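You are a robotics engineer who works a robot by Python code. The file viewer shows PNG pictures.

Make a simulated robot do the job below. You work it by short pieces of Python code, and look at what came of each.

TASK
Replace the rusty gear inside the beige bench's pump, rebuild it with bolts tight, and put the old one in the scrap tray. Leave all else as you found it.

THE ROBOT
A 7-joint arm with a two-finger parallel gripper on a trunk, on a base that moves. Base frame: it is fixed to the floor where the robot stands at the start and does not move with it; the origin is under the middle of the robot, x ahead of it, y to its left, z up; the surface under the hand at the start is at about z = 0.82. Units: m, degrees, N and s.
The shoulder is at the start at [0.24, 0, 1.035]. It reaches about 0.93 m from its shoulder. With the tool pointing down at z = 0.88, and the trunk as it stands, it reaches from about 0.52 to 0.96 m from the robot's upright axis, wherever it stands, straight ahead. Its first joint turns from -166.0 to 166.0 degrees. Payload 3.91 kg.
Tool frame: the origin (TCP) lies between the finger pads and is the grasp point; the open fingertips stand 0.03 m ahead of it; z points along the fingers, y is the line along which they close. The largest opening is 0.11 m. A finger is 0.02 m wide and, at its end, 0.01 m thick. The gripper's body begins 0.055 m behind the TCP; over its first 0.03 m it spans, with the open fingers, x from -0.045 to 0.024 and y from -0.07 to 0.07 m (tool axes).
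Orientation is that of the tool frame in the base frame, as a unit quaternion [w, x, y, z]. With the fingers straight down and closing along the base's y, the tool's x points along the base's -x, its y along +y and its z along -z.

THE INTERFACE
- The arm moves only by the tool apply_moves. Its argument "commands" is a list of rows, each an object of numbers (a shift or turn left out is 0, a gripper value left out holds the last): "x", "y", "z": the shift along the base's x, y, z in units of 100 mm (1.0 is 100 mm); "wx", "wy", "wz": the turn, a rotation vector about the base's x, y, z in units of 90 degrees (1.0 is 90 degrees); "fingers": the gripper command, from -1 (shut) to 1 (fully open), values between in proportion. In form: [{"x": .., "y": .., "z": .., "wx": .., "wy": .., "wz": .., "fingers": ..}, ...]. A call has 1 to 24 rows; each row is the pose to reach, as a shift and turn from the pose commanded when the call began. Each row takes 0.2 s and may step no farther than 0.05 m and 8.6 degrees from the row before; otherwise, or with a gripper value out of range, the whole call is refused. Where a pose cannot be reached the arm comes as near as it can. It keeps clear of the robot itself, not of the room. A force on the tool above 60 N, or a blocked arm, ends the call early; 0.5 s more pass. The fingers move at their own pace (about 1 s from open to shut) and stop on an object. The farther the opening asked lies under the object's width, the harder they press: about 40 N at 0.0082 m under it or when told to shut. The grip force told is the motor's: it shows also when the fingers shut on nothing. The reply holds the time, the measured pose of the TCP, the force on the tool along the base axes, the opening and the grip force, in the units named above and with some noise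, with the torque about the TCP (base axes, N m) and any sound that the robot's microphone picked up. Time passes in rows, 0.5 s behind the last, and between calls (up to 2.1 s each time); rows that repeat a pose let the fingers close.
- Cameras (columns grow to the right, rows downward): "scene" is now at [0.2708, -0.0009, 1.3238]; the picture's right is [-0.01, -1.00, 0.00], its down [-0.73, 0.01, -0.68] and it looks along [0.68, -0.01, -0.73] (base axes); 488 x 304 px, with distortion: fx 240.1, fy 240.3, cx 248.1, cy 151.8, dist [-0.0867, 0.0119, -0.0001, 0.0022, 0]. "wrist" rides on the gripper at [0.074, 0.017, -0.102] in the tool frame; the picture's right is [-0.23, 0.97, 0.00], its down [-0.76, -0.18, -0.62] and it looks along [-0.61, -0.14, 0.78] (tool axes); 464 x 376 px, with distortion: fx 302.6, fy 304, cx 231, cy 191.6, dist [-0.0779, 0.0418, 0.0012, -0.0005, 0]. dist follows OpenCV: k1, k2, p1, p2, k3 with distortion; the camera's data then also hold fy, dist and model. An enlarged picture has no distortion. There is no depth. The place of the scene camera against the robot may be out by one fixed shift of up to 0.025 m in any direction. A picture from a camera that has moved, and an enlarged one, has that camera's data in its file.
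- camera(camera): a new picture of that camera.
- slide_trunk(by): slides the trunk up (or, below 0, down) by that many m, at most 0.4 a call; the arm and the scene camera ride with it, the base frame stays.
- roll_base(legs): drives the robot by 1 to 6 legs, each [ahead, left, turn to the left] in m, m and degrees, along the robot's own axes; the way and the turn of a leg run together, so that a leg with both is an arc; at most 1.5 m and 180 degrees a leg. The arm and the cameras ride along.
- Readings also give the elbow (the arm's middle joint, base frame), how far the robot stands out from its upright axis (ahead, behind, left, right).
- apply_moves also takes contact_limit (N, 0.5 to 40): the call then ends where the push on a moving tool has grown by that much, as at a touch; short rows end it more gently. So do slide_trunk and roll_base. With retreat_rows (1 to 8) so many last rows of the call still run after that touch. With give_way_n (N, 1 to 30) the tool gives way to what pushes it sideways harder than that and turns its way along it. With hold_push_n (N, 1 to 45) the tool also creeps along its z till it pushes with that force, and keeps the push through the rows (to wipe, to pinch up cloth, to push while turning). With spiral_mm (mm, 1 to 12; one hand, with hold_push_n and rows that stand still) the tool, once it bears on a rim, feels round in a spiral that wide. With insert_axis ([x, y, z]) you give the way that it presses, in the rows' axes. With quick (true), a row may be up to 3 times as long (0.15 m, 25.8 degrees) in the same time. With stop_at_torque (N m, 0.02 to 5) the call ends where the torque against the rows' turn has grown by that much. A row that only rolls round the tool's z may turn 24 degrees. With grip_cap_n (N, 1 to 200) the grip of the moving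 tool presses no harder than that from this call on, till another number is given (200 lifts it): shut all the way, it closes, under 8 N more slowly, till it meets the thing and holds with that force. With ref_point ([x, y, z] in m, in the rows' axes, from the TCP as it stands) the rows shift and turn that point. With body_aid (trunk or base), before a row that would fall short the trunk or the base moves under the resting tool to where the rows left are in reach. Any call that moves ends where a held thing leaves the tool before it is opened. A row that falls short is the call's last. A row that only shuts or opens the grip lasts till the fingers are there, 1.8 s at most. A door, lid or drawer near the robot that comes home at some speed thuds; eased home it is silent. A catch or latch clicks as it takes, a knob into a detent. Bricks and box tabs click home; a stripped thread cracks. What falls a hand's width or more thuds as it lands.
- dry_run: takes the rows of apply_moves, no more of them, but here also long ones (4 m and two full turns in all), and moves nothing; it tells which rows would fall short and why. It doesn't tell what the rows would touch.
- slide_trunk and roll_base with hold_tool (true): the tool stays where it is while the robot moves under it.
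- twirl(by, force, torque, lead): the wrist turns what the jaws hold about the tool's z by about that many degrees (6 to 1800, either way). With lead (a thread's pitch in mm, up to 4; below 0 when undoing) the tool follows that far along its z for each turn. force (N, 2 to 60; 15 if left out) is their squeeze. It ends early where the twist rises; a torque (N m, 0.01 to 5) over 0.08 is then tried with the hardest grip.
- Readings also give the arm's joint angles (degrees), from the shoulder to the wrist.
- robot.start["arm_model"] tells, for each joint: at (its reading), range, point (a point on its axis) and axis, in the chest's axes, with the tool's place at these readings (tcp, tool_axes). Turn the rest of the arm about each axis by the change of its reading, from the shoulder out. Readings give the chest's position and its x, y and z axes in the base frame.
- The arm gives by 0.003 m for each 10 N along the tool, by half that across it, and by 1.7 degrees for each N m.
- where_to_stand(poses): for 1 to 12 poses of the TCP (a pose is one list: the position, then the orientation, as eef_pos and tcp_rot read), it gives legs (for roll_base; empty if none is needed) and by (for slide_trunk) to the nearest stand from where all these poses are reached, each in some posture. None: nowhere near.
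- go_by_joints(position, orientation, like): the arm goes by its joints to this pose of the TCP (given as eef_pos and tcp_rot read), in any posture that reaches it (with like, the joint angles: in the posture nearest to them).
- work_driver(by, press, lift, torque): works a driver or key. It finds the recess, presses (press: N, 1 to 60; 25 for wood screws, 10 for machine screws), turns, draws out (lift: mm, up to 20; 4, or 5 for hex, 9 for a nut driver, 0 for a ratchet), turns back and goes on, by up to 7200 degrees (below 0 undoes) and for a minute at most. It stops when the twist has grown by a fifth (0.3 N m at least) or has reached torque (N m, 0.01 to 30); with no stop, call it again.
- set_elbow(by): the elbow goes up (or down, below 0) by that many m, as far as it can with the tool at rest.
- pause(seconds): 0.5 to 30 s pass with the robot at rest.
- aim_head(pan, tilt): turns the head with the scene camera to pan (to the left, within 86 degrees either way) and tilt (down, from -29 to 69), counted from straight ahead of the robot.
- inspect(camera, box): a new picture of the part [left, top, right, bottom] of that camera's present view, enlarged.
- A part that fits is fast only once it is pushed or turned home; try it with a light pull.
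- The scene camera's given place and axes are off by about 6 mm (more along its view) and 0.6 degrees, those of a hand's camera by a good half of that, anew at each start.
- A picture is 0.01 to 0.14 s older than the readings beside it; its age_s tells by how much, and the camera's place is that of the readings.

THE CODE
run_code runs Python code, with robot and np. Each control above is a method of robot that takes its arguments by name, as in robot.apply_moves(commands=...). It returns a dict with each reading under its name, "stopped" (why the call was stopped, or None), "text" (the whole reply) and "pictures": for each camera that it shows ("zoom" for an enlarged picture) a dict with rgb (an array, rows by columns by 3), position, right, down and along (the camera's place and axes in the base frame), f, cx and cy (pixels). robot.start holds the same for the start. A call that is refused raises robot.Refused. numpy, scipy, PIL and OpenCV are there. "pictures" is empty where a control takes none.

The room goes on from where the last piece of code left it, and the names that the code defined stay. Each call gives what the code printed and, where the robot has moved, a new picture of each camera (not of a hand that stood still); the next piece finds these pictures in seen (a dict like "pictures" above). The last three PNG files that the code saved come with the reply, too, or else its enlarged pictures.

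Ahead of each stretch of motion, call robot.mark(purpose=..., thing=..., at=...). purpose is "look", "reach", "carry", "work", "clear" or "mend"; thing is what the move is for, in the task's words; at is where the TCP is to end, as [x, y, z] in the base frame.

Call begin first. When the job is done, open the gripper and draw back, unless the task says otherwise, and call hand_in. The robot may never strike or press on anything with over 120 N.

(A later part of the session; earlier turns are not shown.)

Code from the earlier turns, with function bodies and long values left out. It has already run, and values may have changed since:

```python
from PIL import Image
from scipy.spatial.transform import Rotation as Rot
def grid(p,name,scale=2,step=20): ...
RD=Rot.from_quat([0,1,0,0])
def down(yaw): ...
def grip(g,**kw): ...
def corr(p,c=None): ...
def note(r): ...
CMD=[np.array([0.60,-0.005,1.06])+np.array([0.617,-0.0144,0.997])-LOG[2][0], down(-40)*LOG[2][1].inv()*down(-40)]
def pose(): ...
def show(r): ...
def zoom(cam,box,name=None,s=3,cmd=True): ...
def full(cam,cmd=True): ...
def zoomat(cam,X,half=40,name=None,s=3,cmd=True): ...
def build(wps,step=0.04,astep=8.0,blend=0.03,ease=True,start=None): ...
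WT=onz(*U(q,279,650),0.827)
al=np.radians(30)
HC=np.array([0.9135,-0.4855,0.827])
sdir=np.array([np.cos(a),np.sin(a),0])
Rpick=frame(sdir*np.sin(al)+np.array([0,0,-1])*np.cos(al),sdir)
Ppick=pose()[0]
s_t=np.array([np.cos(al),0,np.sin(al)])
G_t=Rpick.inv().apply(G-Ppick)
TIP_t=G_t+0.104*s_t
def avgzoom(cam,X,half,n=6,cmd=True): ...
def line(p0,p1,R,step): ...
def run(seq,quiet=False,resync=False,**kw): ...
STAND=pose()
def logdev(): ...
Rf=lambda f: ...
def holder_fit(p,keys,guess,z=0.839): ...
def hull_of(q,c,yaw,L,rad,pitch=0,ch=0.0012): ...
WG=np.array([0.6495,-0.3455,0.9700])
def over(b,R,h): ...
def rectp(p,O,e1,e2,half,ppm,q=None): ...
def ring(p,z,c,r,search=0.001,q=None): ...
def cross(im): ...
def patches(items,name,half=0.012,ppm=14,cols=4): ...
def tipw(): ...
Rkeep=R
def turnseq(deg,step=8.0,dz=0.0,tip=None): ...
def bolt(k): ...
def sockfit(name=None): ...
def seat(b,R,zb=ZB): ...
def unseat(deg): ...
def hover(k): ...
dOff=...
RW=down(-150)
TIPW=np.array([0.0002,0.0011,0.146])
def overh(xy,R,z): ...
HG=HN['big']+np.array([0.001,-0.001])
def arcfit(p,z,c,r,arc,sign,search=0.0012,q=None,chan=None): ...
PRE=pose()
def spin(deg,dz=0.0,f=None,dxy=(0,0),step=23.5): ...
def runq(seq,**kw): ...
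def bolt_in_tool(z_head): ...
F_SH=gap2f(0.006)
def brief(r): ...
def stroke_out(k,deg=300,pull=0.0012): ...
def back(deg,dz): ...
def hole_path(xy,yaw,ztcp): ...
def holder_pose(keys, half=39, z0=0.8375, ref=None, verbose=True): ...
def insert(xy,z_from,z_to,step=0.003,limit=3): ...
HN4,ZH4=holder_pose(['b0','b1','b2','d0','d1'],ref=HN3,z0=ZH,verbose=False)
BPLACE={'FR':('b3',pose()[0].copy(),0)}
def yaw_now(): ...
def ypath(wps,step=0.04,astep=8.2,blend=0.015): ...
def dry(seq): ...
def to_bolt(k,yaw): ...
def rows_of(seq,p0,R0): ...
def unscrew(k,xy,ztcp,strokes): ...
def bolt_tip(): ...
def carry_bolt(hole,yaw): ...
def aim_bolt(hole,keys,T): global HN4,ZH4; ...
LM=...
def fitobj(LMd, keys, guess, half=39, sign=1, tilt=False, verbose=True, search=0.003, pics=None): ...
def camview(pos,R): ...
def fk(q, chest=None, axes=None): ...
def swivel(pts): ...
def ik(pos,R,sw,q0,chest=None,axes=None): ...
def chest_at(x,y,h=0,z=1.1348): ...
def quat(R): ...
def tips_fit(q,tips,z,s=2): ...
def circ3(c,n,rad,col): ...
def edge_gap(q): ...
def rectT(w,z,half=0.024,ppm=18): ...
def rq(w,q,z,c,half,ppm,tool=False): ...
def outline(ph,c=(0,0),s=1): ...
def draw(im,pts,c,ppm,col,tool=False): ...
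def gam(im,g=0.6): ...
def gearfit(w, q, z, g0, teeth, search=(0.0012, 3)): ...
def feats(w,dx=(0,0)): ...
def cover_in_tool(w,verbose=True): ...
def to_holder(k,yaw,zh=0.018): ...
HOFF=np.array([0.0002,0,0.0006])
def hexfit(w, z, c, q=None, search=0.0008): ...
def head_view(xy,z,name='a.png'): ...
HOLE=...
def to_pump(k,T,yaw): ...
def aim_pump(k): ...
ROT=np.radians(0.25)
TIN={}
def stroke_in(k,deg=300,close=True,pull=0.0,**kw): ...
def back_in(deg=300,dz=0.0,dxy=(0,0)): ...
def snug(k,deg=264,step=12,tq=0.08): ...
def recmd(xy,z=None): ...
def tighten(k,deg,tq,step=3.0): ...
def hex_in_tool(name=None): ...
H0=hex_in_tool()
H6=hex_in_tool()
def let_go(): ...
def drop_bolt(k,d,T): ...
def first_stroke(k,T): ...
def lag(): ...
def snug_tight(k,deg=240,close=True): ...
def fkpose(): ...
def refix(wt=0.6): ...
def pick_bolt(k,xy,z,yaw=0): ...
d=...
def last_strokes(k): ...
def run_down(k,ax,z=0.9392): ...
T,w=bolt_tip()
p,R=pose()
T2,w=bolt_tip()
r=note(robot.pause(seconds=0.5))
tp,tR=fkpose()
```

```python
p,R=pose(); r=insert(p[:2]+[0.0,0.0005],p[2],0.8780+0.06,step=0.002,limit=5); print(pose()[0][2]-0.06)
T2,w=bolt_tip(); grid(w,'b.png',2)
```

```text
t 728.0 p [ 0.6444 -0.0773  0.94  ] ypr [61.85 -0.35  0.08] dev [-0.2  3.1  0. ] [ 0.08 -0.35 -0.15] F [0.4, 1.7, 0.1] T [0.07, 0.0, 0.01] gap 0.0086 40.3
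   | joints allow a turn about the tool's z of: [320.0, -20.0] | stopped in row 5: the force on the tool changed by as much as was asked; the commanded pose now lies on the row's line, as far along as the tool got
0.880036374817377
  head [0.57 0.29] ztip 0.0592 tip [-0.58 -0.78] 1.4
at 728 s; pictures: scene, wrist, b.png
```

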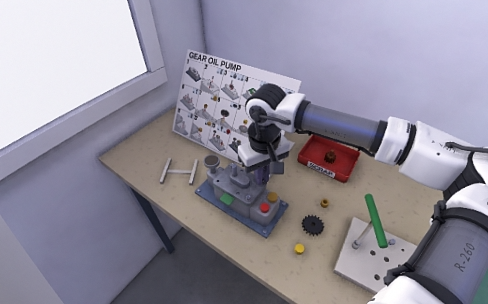

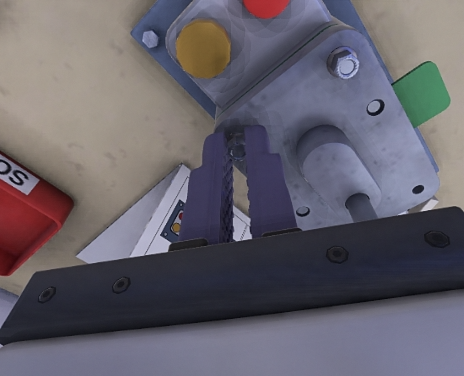

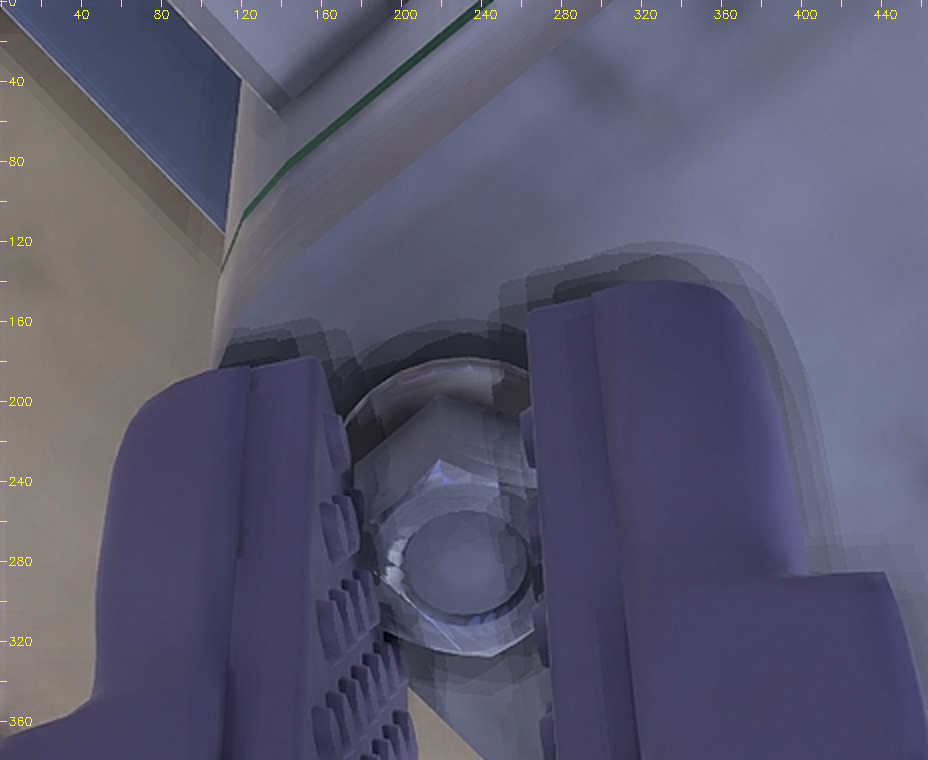

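```python
T=np.array([-0.0005,-0.0001,0.0592])
def first_stroke(k,T,dxy=(0,0)):
    robot.mark(purpose="work",thing="cover bolt: screw it in",at=[*map(float,HOLE[k]),0.937])
    p,R=pose(); e=np.r_[T[:2]*0.8,0]; c=p+R.apply(e); sq=[]
    for i,(a,Ra,f) in enumerate(spin(-300,dz=-300/360e3-0.0003,f=F_SH)): sq.append((np.r_[(c-Ra.apply(e))[:2]+np.array(dxy)*min(1,(i+1)/3),a[2]],Ra,f))
    a,Ra,_=sq[-1]; sq+=[(a+[0,0,0.0016],Ra,F_SH)]*3
    r=runq(sq,quiet=True); brief(r); TIN[k]=300
    F=np.array(r['mean force']); ax=c[:2]+dxy+F[:2]*0.00012; print('  axis',ax.round(4))
    return F[2]<-1.5,ax
ok,ax=first_stroke('BR',T,(0,0.0003))
if ok:
    r,ok=run_down('BR',ax,0.9388); HB=lag(); Image.fromarray(np.hstack([H0,H6,HB])).save('a.png')
```

```text
z 0.9394 F [-2.02, 2.22, -2.64] Tz 0.04 gap 0.009 13.9 j7 151.3  
  axis [ 0.6447 -0.0795]
  z 0.9381 F [0.7, -0.2, -0.7] Tz 0.02 gap 0.009 24.9 j7 151.6  
  z 0.9374 F [-0.4, -0.8, -0.3] Tz 0.01 gap 0.0093 13.7 j7 151.6  
  z 0.937 F [1.1, 0.9, 0.4] Tz 0.03 gap 0.0089 25.1 j7 151.6  
  z 0.936 F [-0.7, -0.4, -0.5] Tz -0.1 gap 0.0088 39.8 j7 101.3 stopped in row 16: the torque grew by the amount asked; the commanded pose is now the measured one 
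  turned 249.3 total 1449
  z 0.9358 F [0.1, 0.1, 1.1] Tz 0.18 gap 0.0099 39.9 j7 134.4
at 762 s; pictures: scene, wrist, a.png
```

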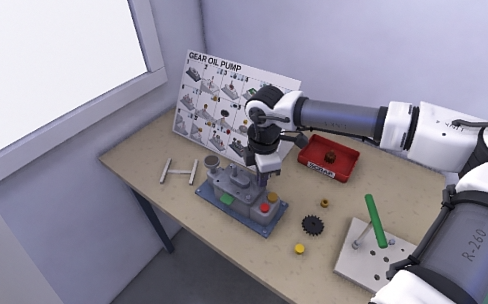

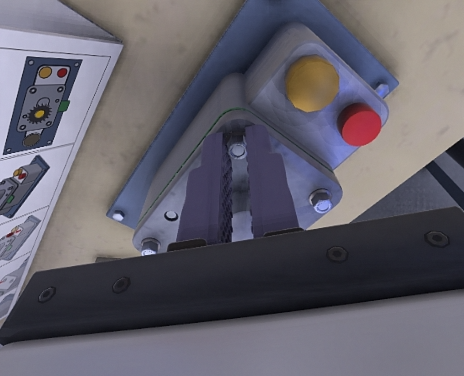

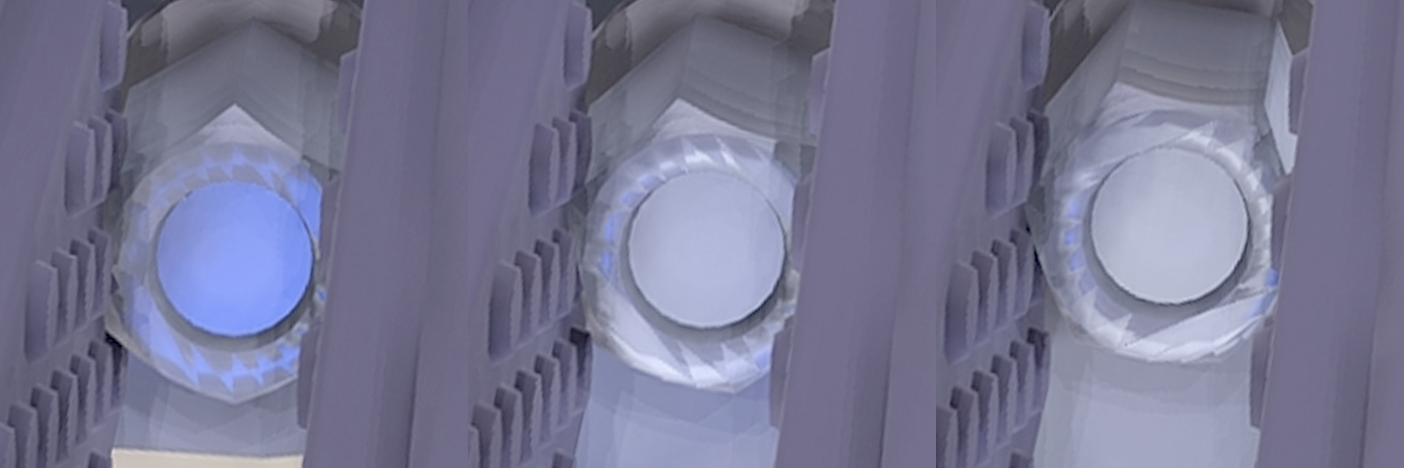

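```python
back_in(19,-0.0013); p,R=pose()
r=run([(p,R,-1.0)],quiet=True); brief(r); HA=lag()
r=run(spin(-13,f=-1.0,step=3.3),quiet=True); brief(r); HB=lag(); Image.fromarray(np.hstack([H6,HA,HB])).save('a.png')
```

```text
z 0.9352 F [0.08, -0.5, 0.82] Tz 0.01 gap 0.0088 39.9 j7 115.9  
  z 0.9359 F [0.6, -0.7, 3.0] Tz 0.24 gap 0.0094 40.5 j7 128.5
at 766 s; pictures: scene, wrist, a.png
```

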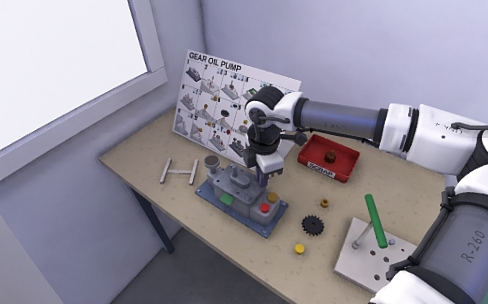

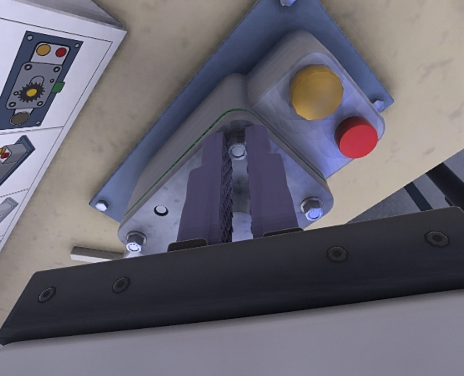

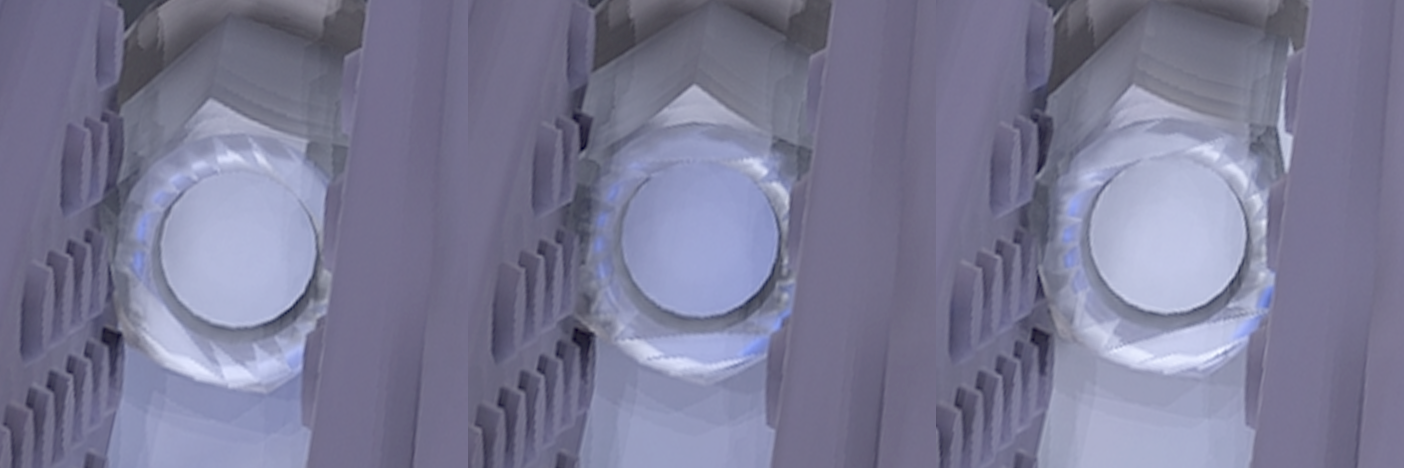

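```python
let_go()
tp,tR=fkpose(); print((tp-CMD[0])*1000); refix()
if to_holder('FL',-236):
    b=BPLACE['FL'][1]+HOFF; tp,tR=fkpose(); print((tp-CMD[0])*1000,np.degrees((tR*CMD[1].inv()).as_rotvec())); c,a=head_view(b[:2]+[0,-0.0015],b[2]-0.0251-0.0012)
```

```text
t 766.4 p [ 0.6442 -0.0769  0.9344] ypr [145.09  -0.29  -0.21] dev [-0.5  2.6  0. ] [-0.21 -0.29  0.43] F [-0.4, 0.1, -0.5] T [-0.02, -0.01, 0.03] gap 0.0173 0.0
   | mean force: [-0.02, 0.12, 1.55] | joints allow a turn about the tool's z of: [50.0, -300.0]
[-0.0718  2.7627 -0.6676]
  lean [-0.19 -0.29  0.41]
15 rows: every row is in reach
t 769.8 p [ 0.7037 -0.4183  0.9021] ypr [123.95   0.35   0.32] dev [-0.   2.1  0.5] [ 0.32  0.35 -0.05] F [0.1, 0.1, -0.7] T [-0.01, 0.02, 0.01] gap 0.0173 0.0
   | joints allow a turn about the tool's z of: [60.0, -270.0]
  mean dev n=13 [-0.35  2.61 -0.52] [ 0.21  0.07 -0.08]
[72.3, 92.0, -96.2, 119.7, -90.8, 83.6, 103.5] [0.4408, -0.662, 1.1437]
[-0.8463  1.4903  0.3314] [ 0.3715  0.38   -0.0223]
  head [ 0.7033 -0.4218] [-0.43  0.12] flat normal 30
at 770 s; pictures: scene, wrist, a.png
```

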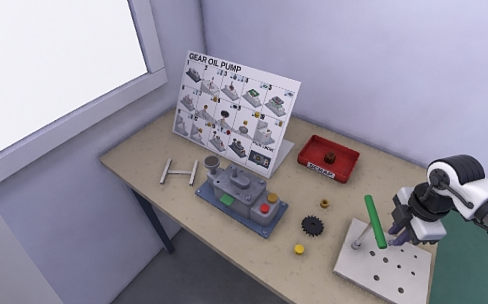

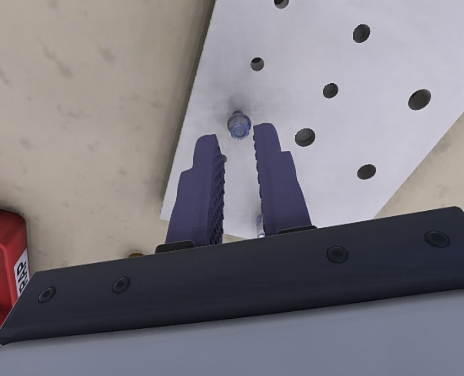

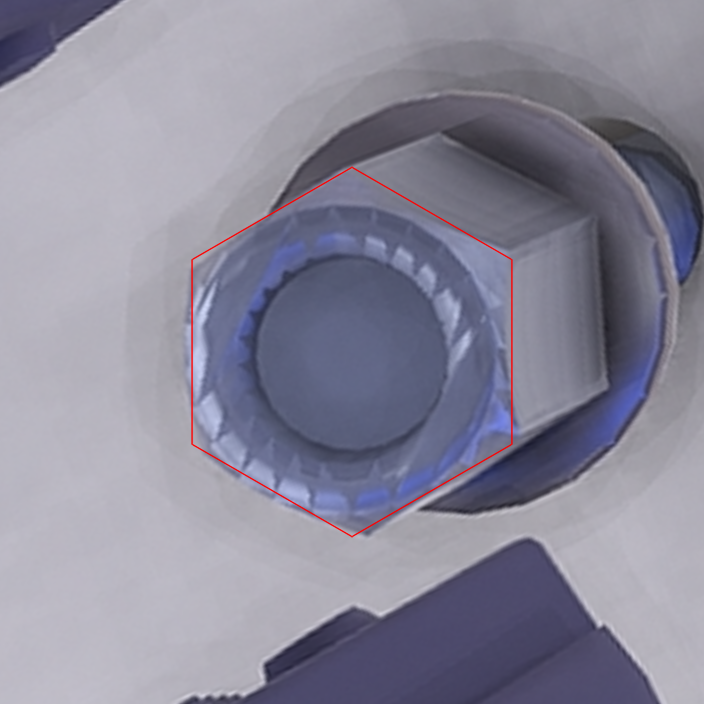

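```python
CMD[1]=Rot.from_rotvec(np.radians([0.25,0.27,0]))*CMD[1]
T=pick_bolt('FL',c+down(-236).apply([0.0002,0,0])[:2],0.8818,-236)
HOLE['FL']=HOLE['FL']+[-0.0002,-0.0008]
if T is not None and to_pump('FL',T,62):
    tp,tR=fkpose(); print((tp-CMD[0])*1000,np.degrees((tR*CMD[1].inv()).as_rotvec()))
    d,T=aim_pump('FL')
    gC=fitobj(LM,['dF','dB'],[0.6139,-0.0305,-0.0005,-0.3])
```

```text
t 771.3 p [ 0.7029 -0.4186  0.8829] ypr [123.95   0.1    0.05] dev [-0.5  3.3  1.1] [ 0.05  0.1  -0.05] F [-0.2, -0.3, -0.2] T [-0.01, 0.01, -0.01] gap 0.0173 0.1
   | joints allow a turn about the tool's z of: [70.0, -270.0]
t 772.0 p [ 0.7029 -0.4186  0.8829] ypr [123.95   0.1    0.05] dev [-0.5  3.3  1.1] [ 0.05  0.1  -0.05] F [0.2, 0.2, 0.6] T [-0.01, 0.0, -0.04] gap 0.0089 39.8
   | mean force: [0.02, 0.39, 0.12] | joints allow a turn about the tool's z of: [70.0, -270.0]
t 773.4 p [ 0.7035 -0.4195  0.9071] ypr [123.95   0.1    0.05] dev [0.1 2.4 1.3] [ 0.05  0.1  -0.05] F [-0.5, -1.1, -0.7] T [-0.02, -0.01, 0.02] gap 0.0089 40.0
   | joints allow a turn about the tool's z of: [60.0, -270.0]
  head [0.49 0.05] ztip 0.059 tip [-0.82  0.2 ] 29.8
41 rows: every row is in reach
t 782.5 p [0.5834 0.0209 0.9672] ypr [61.85 -0.08 -0.35] dev [0.5 3.3 0.4] [-0.35 -0.08 -0.15] F [-0.6, -0.1, 0.0] T [0.02, -0.02, -0.01] gap 0.0085 40.0
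   | joints allow a turn about the tool's z of: [310.0, -30.0]
  mean dev n=14 [-0.29  2.66 -0.46] [ 0.21  0.08 -0.07]
[6.4, 91.7, -85.6, 113.1, -86.7, 93.7, -134.9] [0.6568, -0.3319, 1.149]
[1.3458 3.3252 0.5093] [-0.3168 -0.0938 -0.0655]
  head [0.45 0.12] ztip 0.059 tip [-0.75  0.13] 36.9
  hole [-0.57 -0.18] miss [-0.61 -0.07] height 0.0041
   dF [-0.12  0.31] 8.87 0.018
   dB [-0.14 -0.2 ] 8.94 0.023
  fit [ 0.6141 -0.0304 -0.0011 -0.6327] rms 0.007
at 783 s; pictures: scene, wrist, b.png, a.png
```

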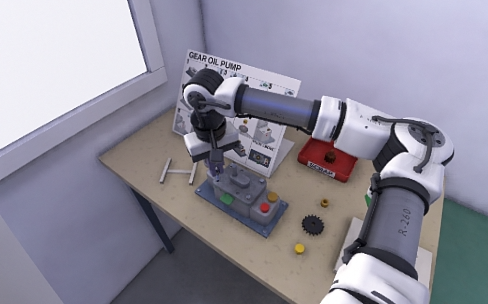

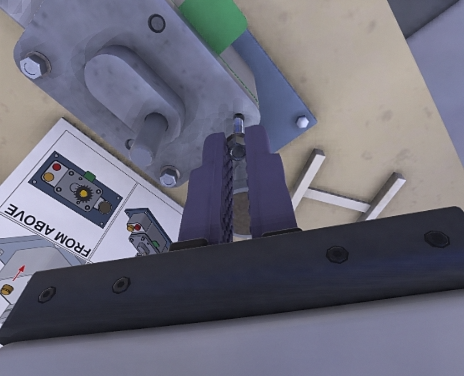

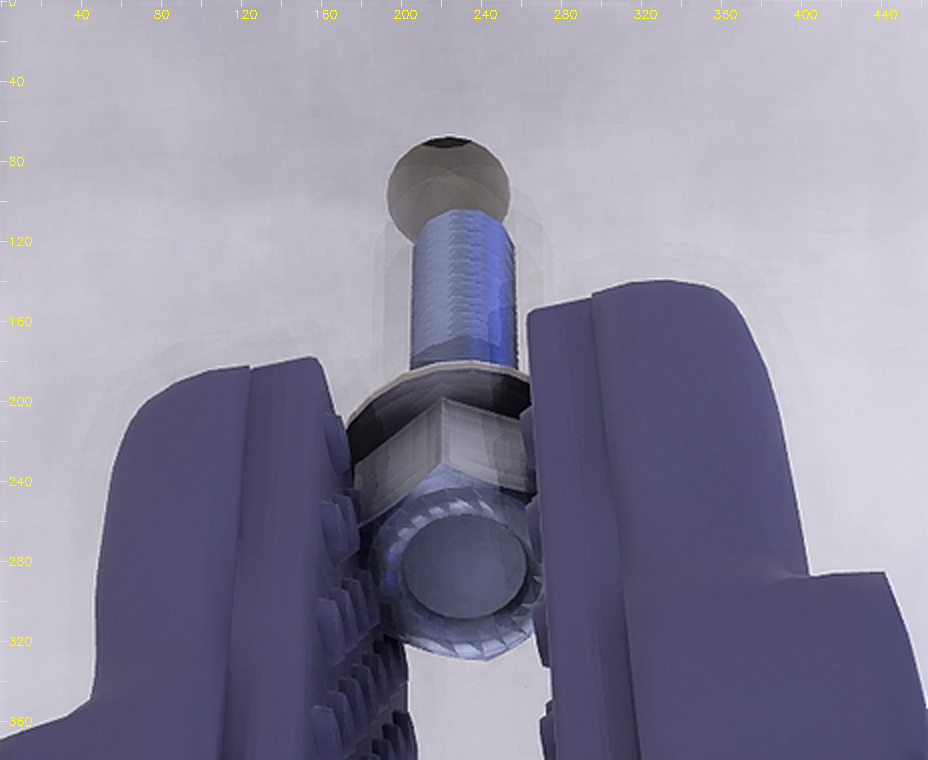

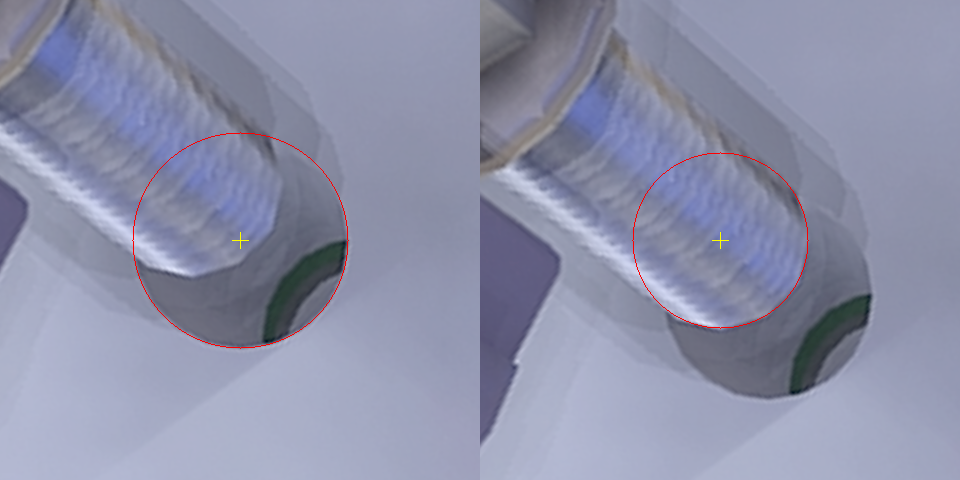

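```python
def drop_bolt(k,d,T):
    p,R=pose(); v=HOLE[k]-[0.6141,-0.030]; xy=p[:2]+d+ROT*np.array([-v[1],v[0]])
    r=insert(xy,p[2],0.8780+T[2],step=0.003,limit=4); zt=pose()[0][2]-T[2]; print('  tip z',round(zt,4)); return zt<0.8825
ok=drop_bolt('FL',d+[0.00045,0.00055],T)
T2,w=bolt_tip(); grid(w,'b.png',2)
```

```text
t 785.6 p [0.5832 0.021  0.9393] ypr [61.75 -0.18 -0.3 ] dev [0.6 3.1 0. ] [-0.29 -0.18 -0.25] F [0.0, -0.5, 0.4] T [-0.01, -0.03, -0.02] gap 0.0085 40.1
   | joints allow a turn about the tool's z of: [310.0, -30.0] | stopped in row 11: the force on the tool changed by as much as was asked; the commanded pose now lies on the row's line, as far along as the tool got
  tip z 0.8804
  head [0.2  0.12] ztip 0.0585 tip [0.3  1.38] 0.9
at 786 s; pictures: scene, wrist, b.png
```

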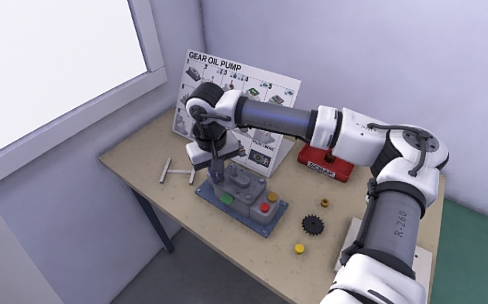

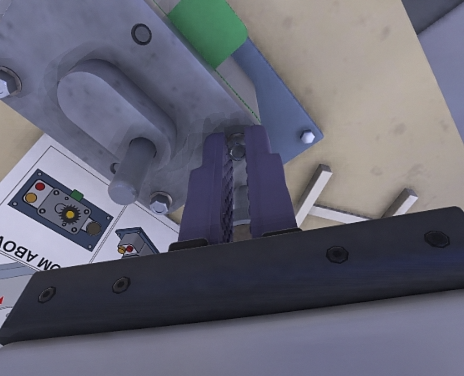

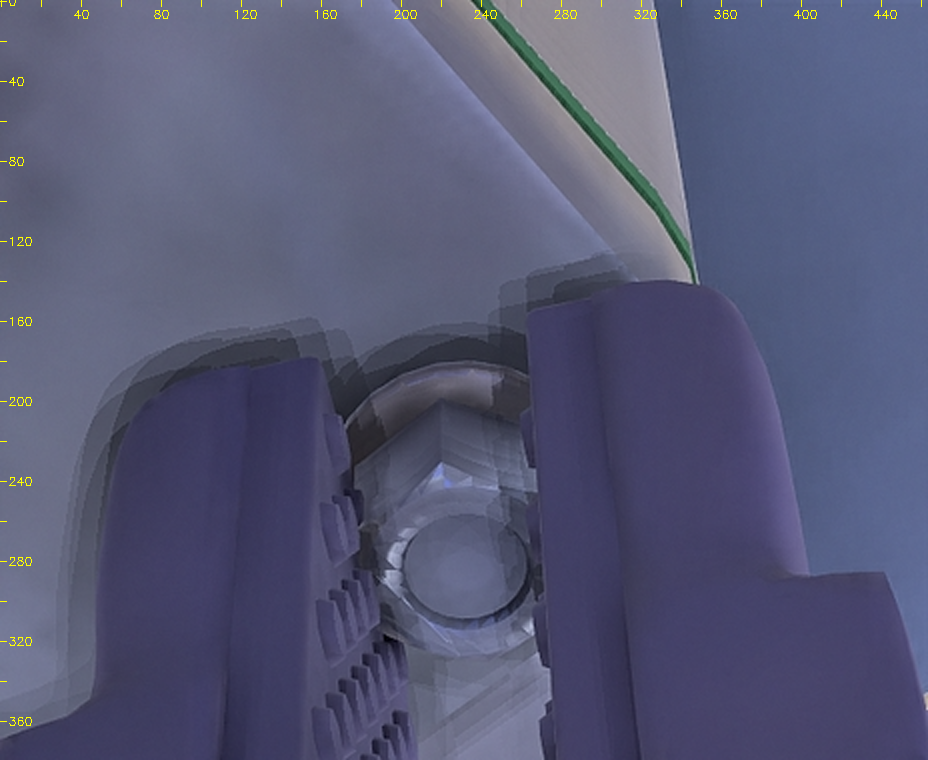

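```python
def last_strokes(k,add=30):
    p,R=pose(); y0=yaw_now(); A=np.r_[np.arange(1,8)*23.5]; A=np.r_[A,np.linspace(A[-1],276,11)[1:]]
    sq=[(p,R,-1.0)]+[(p+[0,0,-a/360e3*0.9],Rot.from_euler('z',-a,degrees=True)*R,-1.0) for a in A]
    r=run(sq,quiet=True,stop_at_torque=0.09); dy=y0-yaw_now(); recmd(p[:2],p[2]-dy/360e3*0.9); brief(r); TIN[k]+=dy; print('  turned',round(dy,1),'total',round(TIN[k]))
    if r['stopped'] and r['joint angles'][6]<138:
        r=run(spin(-add,f=-1.0,step=5),quiet=True); TIN[k]+=add; brief(r); return r,True
    if r['stopped']:
        back_in(60,0); p,R=pose(); r=run([(p,R,-1.0)]+spin(-add,f=-1.0,step=5),quiet=True); TIN[k]+=add; brief(r); return r,True
    back_in(180,0); return snug_tight(k,204)
ok,ax=first_stroke('FL',np.array([-0.0005,0.0001,0.0587]))
if ok:
    r,ok=run_down('FL',ax,0.9380); HB=lag(); Image.fromarray(np.hstack([H0,H6,HB])).save('a.png')
```

```text
z 0.9386 F [-0.69, 0.2, -2.56] Tz -0.05 gap 0.0092 14.1 j7 165.1  
  axis [0.5826 0.0183]
  z 0.9376 F [2.0, 1.1, 0.8] Tz 0.02 gap 0.0091 15.3 j7 165.6  
  z 0.9375 F [3.2, 0.1, 4.4] Tz 0.02 gap 0.0086 25.7 j7 165.9  
  z 0.9359 F [0.5, -0.5, 2.5] Tz -0.01 gap 0.0091 12.7 j7 165.4  
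  z 0.936 F [0.4, 0.3, 0.0] Tz -0.09 gap 0.0089 40.2 j7 114.8 stopped in row 17: the torque grew by the amount asked; the commanded pose is now the measured one 
  turned 249.6 total 1450
  z 0.9351 F [-0.3, 0.3, 0.1] Tz 0.21 gap 0.0094 40.2 j7 144.3
at 820 s; pictures: scene, wrist, a.png
```

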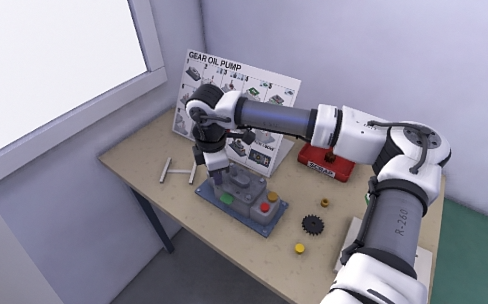

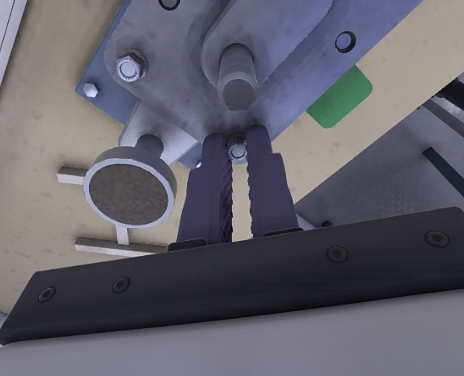

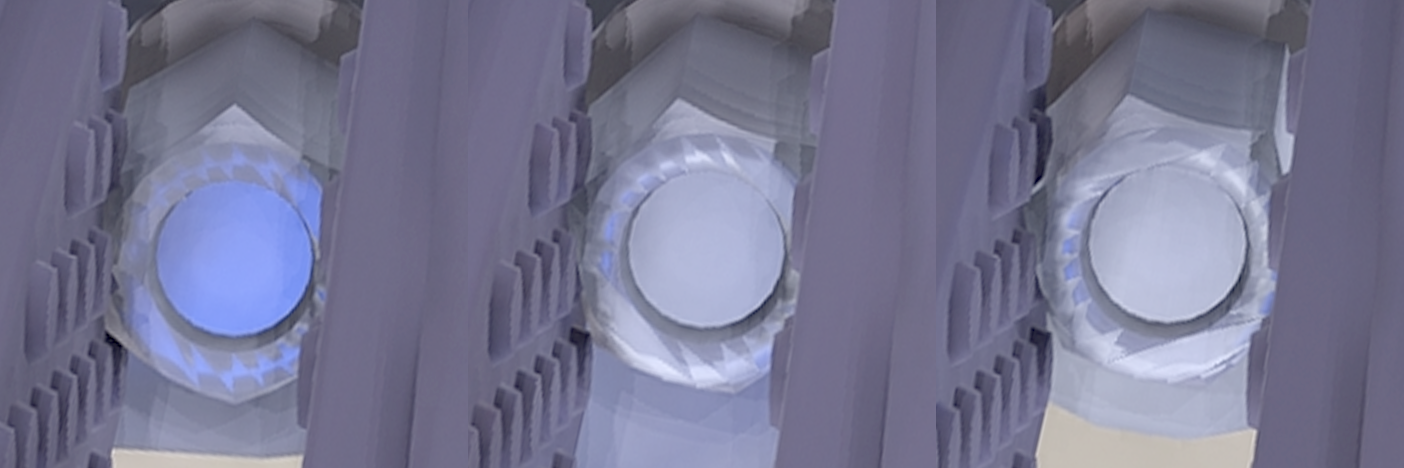

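```python
print('TIPW',TIPW,'PRE',PRE,'dOff',dOff,'WG',WG,'RW',(RW*RD.inv()).as_euler('zyx',degrees=True),'HG',HG,'Rkeep',(Rkeep*RD.inv()).as_euler('zyx',degrees=True))
print('STAND',STAND,'G_t',G_t,'TIP_t',TIP_t,'s_t',s_t,'al',al,'Ppick',Ppick,'Rpick',Rpick.as_matrix(),'HC',HC,'HA',HA,'HB',HB if np.size(HB)<4 else None,'sdir',sdir,'WT',WT)
for nm in ('wk0','wk1','wk2','wt2','wst','wg','ww2'):
    w_=globals()[nm]; print(nm,w_.get('cmd',[None])[0],(w_['cmd'][1]*RD.inv()).as_euler('zyx',degrees=True).round(1) if 'cmd' in w_ else None,w_['f'])
Image.fromarray(np.vstack([np.hstack([np.asarray(globals()[n]['rgb']).astype(np.uint8)[:376,:464] for n in row]) for row in (('wk0','wk1','wk2'),('wt2','wst','wg'))])).save('a.png')
```

```text
TIPW [0.0002 0.0011 0.146 ] PRE (array([ 0.5832, -0.0791,  0.9358]), Rotation.from_matrix(array([[ 0.788 ,  0.6157, -0.    ],
                            [ 0.6157, -0.788 , -0.    ],
                            [-0.    , -0.    , -1.    ]]))) dOff [ 0.0017 -0.0002] WG [ 0.6495 -0.3455  0.97  ] RW [-150.    0.   -0.] HG [ 0.6498 -0.3464] Rkeep [-90.   0.  -0.]
STAND (array([ 0.6592, -0.3668,  0.9442]), Rotation.from_matrix(array([[ 0.2105, -0.9113, -0.3537],
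                            [-0.452 , -0.4116,  0.7914],
                            [-0.8668, -0.0068, -0.4985]]))) G_t [-0.     -0.      0.0272] TIP_t [ 0.0901 -0.      0.0792] s_t [0.866 0.    0.5  ] al 0.5235987755982988 Ppick [ 0.9095 -0.4594  0.8506] Rpick [[-0.131   0.9885 -0.0756]
 [ 0.8561  0.1513  0.4942]
 [ 0.5    -0.     -0.866 ]] HC [ 0.9135 -0.4855  0.827 ] HA [[[109 104 132]
  [110 105 132]
  [110 107 132]
  ...
  [115 110 135]
  [115 111 135]
  [115 111 136]]

 [[109 105 132]
  [110 105 132]
  [109 105 131]
  ...
  [115 110 135]
  [115 111 135]
  [116 111 136]]

 [[109 105 132]
  [109 105 132]
  [108 104 130]
  ...
  [115 110 135]
  [115 111 135]
  [115 111 136]]

 ...

 [[ 90  85 110]
  [ 87  83 109]
  [ 90  86 111]
  ...
  [115 111 137]
  [115 110 137]
  [116 111 138]]

 [[ 90  85 110]
  [ 87  82 108]
  [ 90  85 110]
  ...
  [115 111 137]
  [115 111 138]
  [116 111 138]]

 [[ 90  85 110]
  [ 87  82 108]
  [ 90  86 111]
  ...
  [115 111 138]
  [115 111 138]
  [116 111 138]]] HB None sdir [-0.1513  0.9885  0.    ] WT [ 0.8912 -0.3453  0.827 ]
wk0 [ 0.6495 -0.3455  0.97  ] [-155.4    0.    -0. ] 966.4
wk1 [ 0.6495 -0.3455  0.994 ] [-155.4    0.    -0. ] 966.4
wk2 [ 0.6491 -0.3455  0.993 ] [-150.    0.   -0.] 1765.3
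wt2 [ 0.6491 -0.3455  0.993 ] [-150.    0.   -0.] 746.6
wst [ 0.6592 -0.3668  0.9442] [103.   20.7  57.8] 429.8
wg [ 0.9095 -0.4594  0.8506] [-82.5   4.3  29.7] 467.1
ww2 [ 0.9147 -0.4963  0.9114] [-82.3   4.4  29.7] 291.2
at 820 s; pictures: a.png
```

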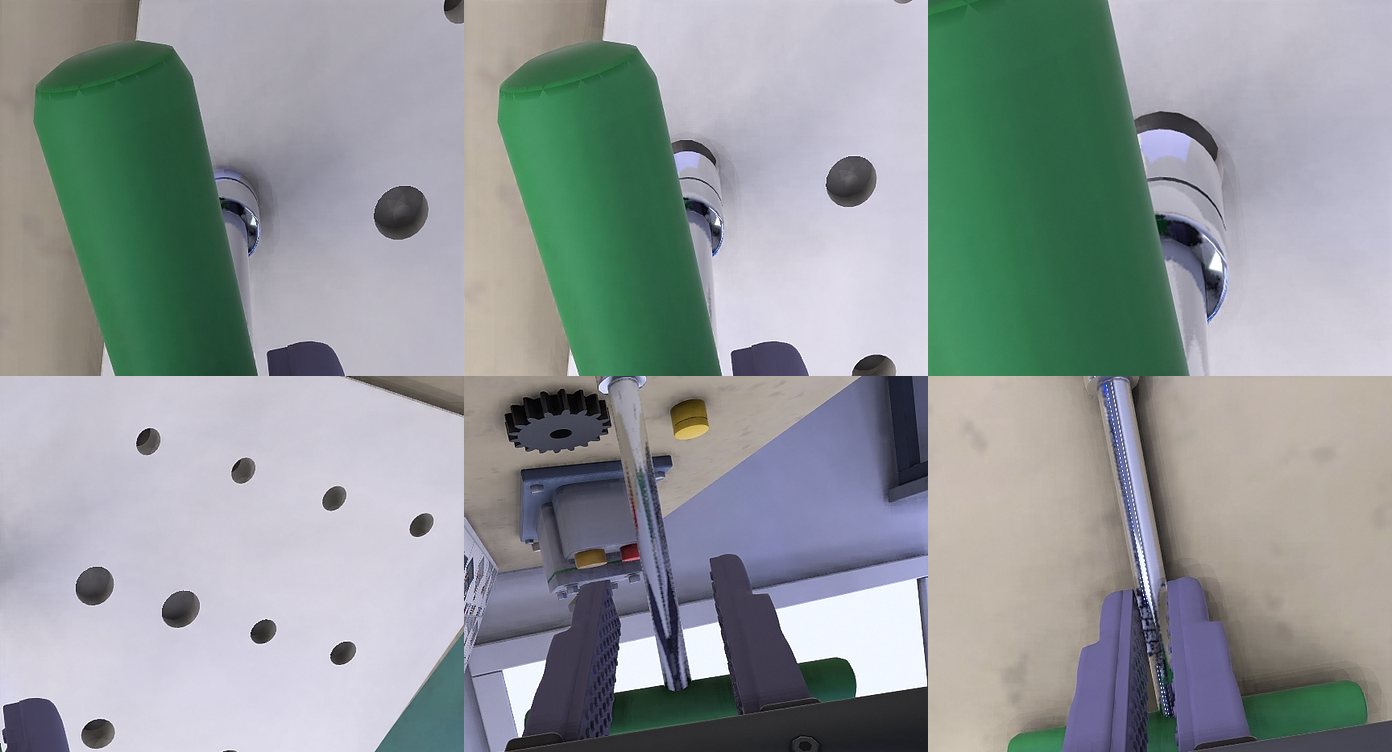

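```python
let_go(); p,R=pose(); y0=yaw_now(); print(y0)
robot.mark(purpose="reach",thing="T-handle wrench",at=[0.6485,-0.3475,0.9685])
sq=ypath([(np.r_[p[:2],0.995],y0+2,0.0175),([0.60,-0.08,1.035],y0+20,0.042),([0.6485,-0.33,1.045],-152,None),([0.6485,-0.3475,1.018],-150,None)],blend=0.02)
if dry(sq):
    r=run(sq); logdev(); print(r['joint angles']); tp,tR=fkpose(); print((tp-CMD[0])*1000,np.degrees((tR*CMD[1].inv()).as_rotvec()))
    w=full('wrist'); im=rq(w,corr(w),0.9685,[0.6485,-0.3475],0.06,8); Image.fromarray(cross(im)).save('a.png'); wWh=w
    sW=zoomat('scene',[0.649,-0.347,0.92],60,'s.png',2)
```

```text
t 820.7 p [0.5821 0.0222 0.9351] ypr [143.02  -0.18  -0.18] dev [-0.5  3.9  0.3] [-0.18 -0.18  0.59] F [-0.1, 1.0, 0.4] T [0.04, -0.01, 0.0] gap 0.0175 0.1
   | mean force: [0.16, 0.29, 0.08] | joints allow a turn about the tool's z of: [20.0, -310.0]
-217.5672483851723
13 rows: every row is in reach
t 823.8 p [ 0.6497 -0.345   1.0182] ypr [-149.87   -0.38    0.34] dev [1.2 2.5 0.2] [ 0.34 -0.38  0.13] F [-0.2, -0.5, -0.6] T [-0.04, -0.02, -0.02] gap 0.0417 0.0
   | joints allow a turn about the tool's z of: [140.0, -200.0]
  mean dev n=15 [-0.19  2.65 -0.41] [ 0.2   0.11 -0.07]
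[69.0, 96.4, -77.5, 130.5, -77.2, 94.9, 32.7]
[-0.1725  3.5012  0.6697] [ 0.1896 -0.3365  0.2503]
at 824 s; pictures: scene, wrist, a.png, s.png
```

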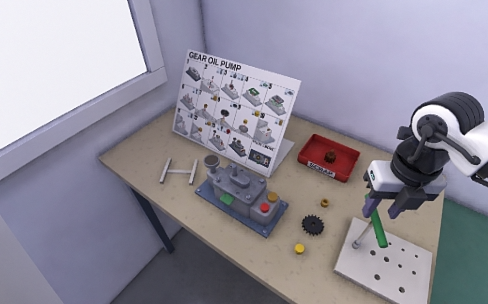

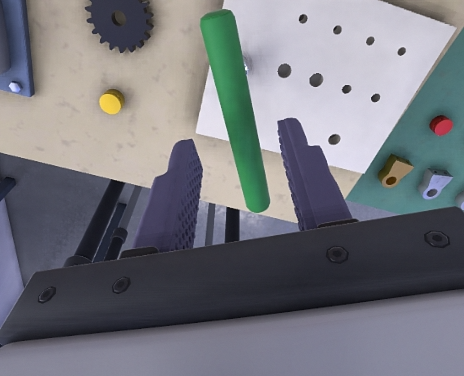

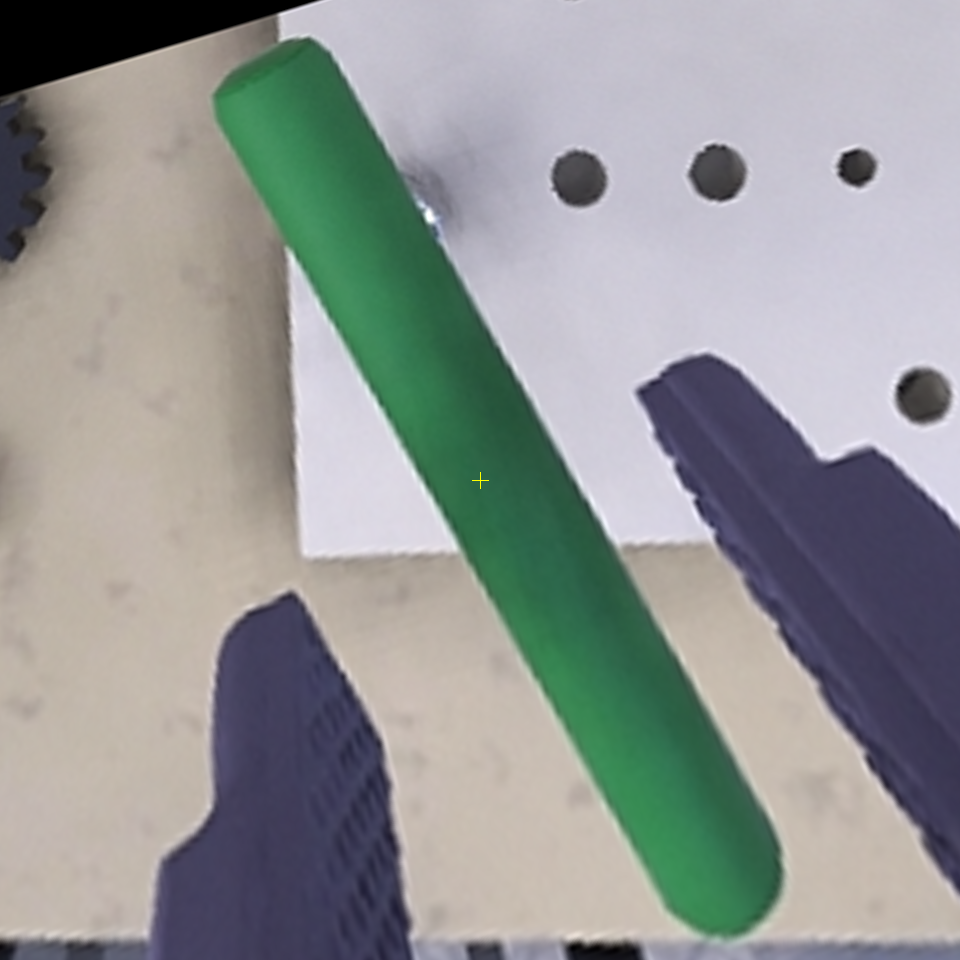

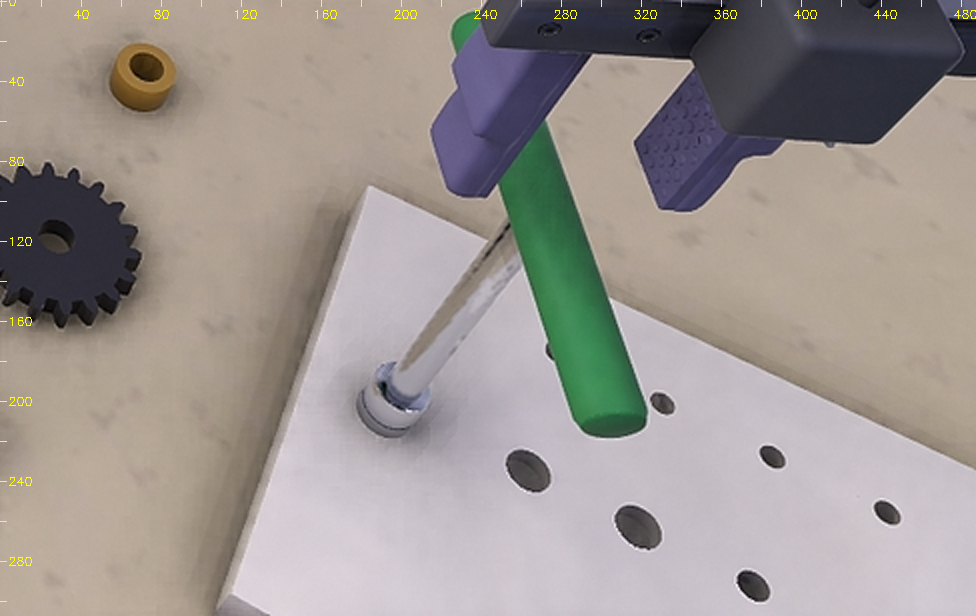

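```python
CMD[1]=Rot.from_rotvec(np.radians([0.15,-0.22,0.1]))*CMD[1]
R=down(-151); g=np.array([0.6491,-0.3495,0.9688]); p=pose()[0]
r=run(build([(np.r_[g[:2],1.0],R,None),(g,R,None)],0.015,8.0,0.005))
r=grip(0.0); WG2=pose()
if 0.012<r['finger_gap']<0.02:
    robot.mark(purpose="carry",thing="T-handle wrench to the cover bolts",at=[0.583,-0.0795,1.06])
    r=run(line(g,g+[0,0,0.024],R,0.006),contact_limit=6)
    def tipw():
        p,R=pose(); return p+R.apply(TIPW)
    t_,sc_=sockfit('a.png'); print(t_,sc_)
    wk3=zoom('wrist',[0,0,464,376])
```

```text
t 825.1 p [ 0.6503 -0.3465  0.9691] ypr [-150.57   -0.19    0.17] dev [1.2 3.  0.3] [ 0.17 -0.19  0.43] F [0.1, -0.4, 0.0] T [-0.05, 0.0, 0.02] gap 0.0417 0.2
   | joints allow a turn about the tool's z of: [140.0, -200.0]
t 826.0 p [ 0.6502 -0.3465  0.9691] ypr [-150.57   -0.19    0.17] dev [1.1 3.  0.3] [ 0.17 -0.19  0.43] F [-0.6, -0.3, -0.2] T [0.03, 0.01, 0.03] gap 0.0158 40.0
   | mean force: [0.03, -0.09, -0.02] | joints allow a turn about the tool's z of: [140.0, -200.0]
t 827.4 p [ 0.6508 -0.3472  0.9939] ypr [-150.57   -0.19    0.17] dev [1.7 2.3 1.1] [ 0.17 -0.19  0.43] F [0.0, 0.0, -0.6] T [-0.02, 0.0, 0.01] gap 0.0158 40.3
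   | joints allow a turn about the tool's z of: [140.0, -200.0]
[-0.0001  0.0003  0.146 ] 60.0
at 827 s; pictures: scene, wrist, a.png
```

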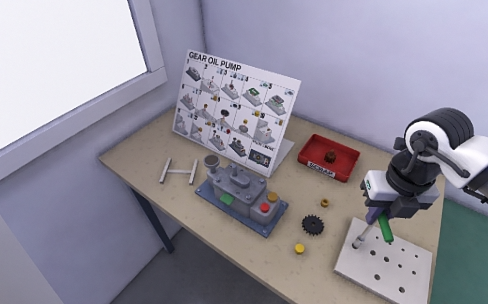

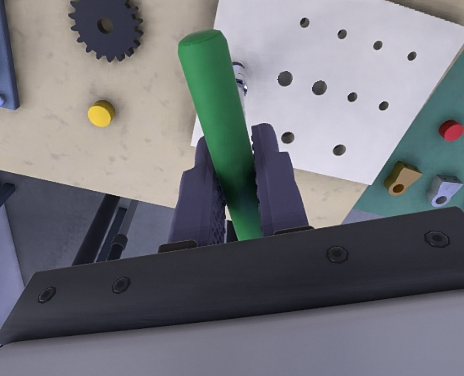

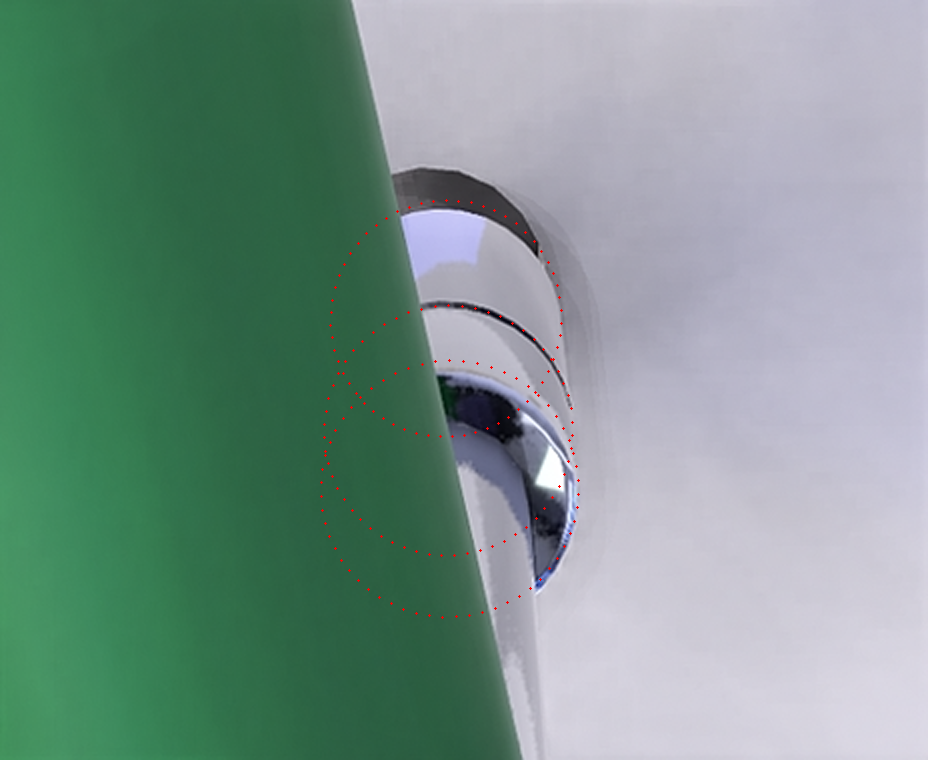

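```python
TIPW=t_.copy()
HREF={k:v+[-0.0005,-0.002] for k,v in HN4.items()}
HP0,HZ0=holder_pose(['m0','m1','b1','b3','d1'],ref=HREF,z0=0.838); print(HP0['big'],tipw())
BX={'FR':np.array([0.583,-0.0800]),'BR':np.array([0.6447,-0.0795]),'FL':np.array([0.5826,0.0183]),'BL':np.array([0.6445,0.0185])}
BY={'FR':-140,'BL':-123,'BR':-142,'FL':-142.6}; ZB=0.910
R=down(BY['FR']); p=pose()[0]
sq=build([(p+[0,0,0.05],down(-150),None),([0.62,-0.22,1.09],down(-146),None),(over(BX['FR'],R,0.035),R,None),(over(BX['FR'],R,0.012),R,None)],0.04,8.0,0.02)
if dry(sq):
    r=run(sq); logdev(); print(r['joint angles']); tp,tR=fkpose(); print((tp-CMD[0])*1000,np.degrees((tR*CMD[1].inv()).as_rotvec()))
    w=zoomat('wrist',[0.614,-0.04,0.905],90,'a.png',2); w2=zoomat('wrist',np.r_[BX['FR'],0.915],39,'b.png',2)
```

```text
m0 [-1.66  0.07] 13.07 0.032
   m1 [-2.06  0.18] 13.08 0.028
   b1 [-1.83  0.03] 7.31 0.017
   b3 [-2.34  0.35] 7.3 0.025
   d1 [-2.58  0.31] 8.9 0.032
  rot -0.94 z 0.8374
[ 0.6477 -0.3488] [ 0.6491 -0.3499  0.8468]
10 rows: every row is in reach
t 829.8 p [ 0.5848 -0.0759  1.0687] ypr [-139.76   -0.18    0.19] dev [1.9 3.7 0.7] [ 0.19 -0.18  0.24] F [-0.1, -0.2, -1.7] T [-0.03, -0.01, 0.0] gap 0.0158 39.9
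   | joints allow a turn about the tool's z of: [120.0, -240.0]
  mean dev n=16 [-0.06  2.72 -0.34] [ 0.19  0.12 -0.08]
[24.4, 108.4, -76.7, 122.4, -67.7, 90.7, 60.3]
[1.0013 3.1792 0.1   ] [ 0.2099 -0.1965  0.1975]
at 830 s; pictures: scene, wrist, a.png, b.png
```

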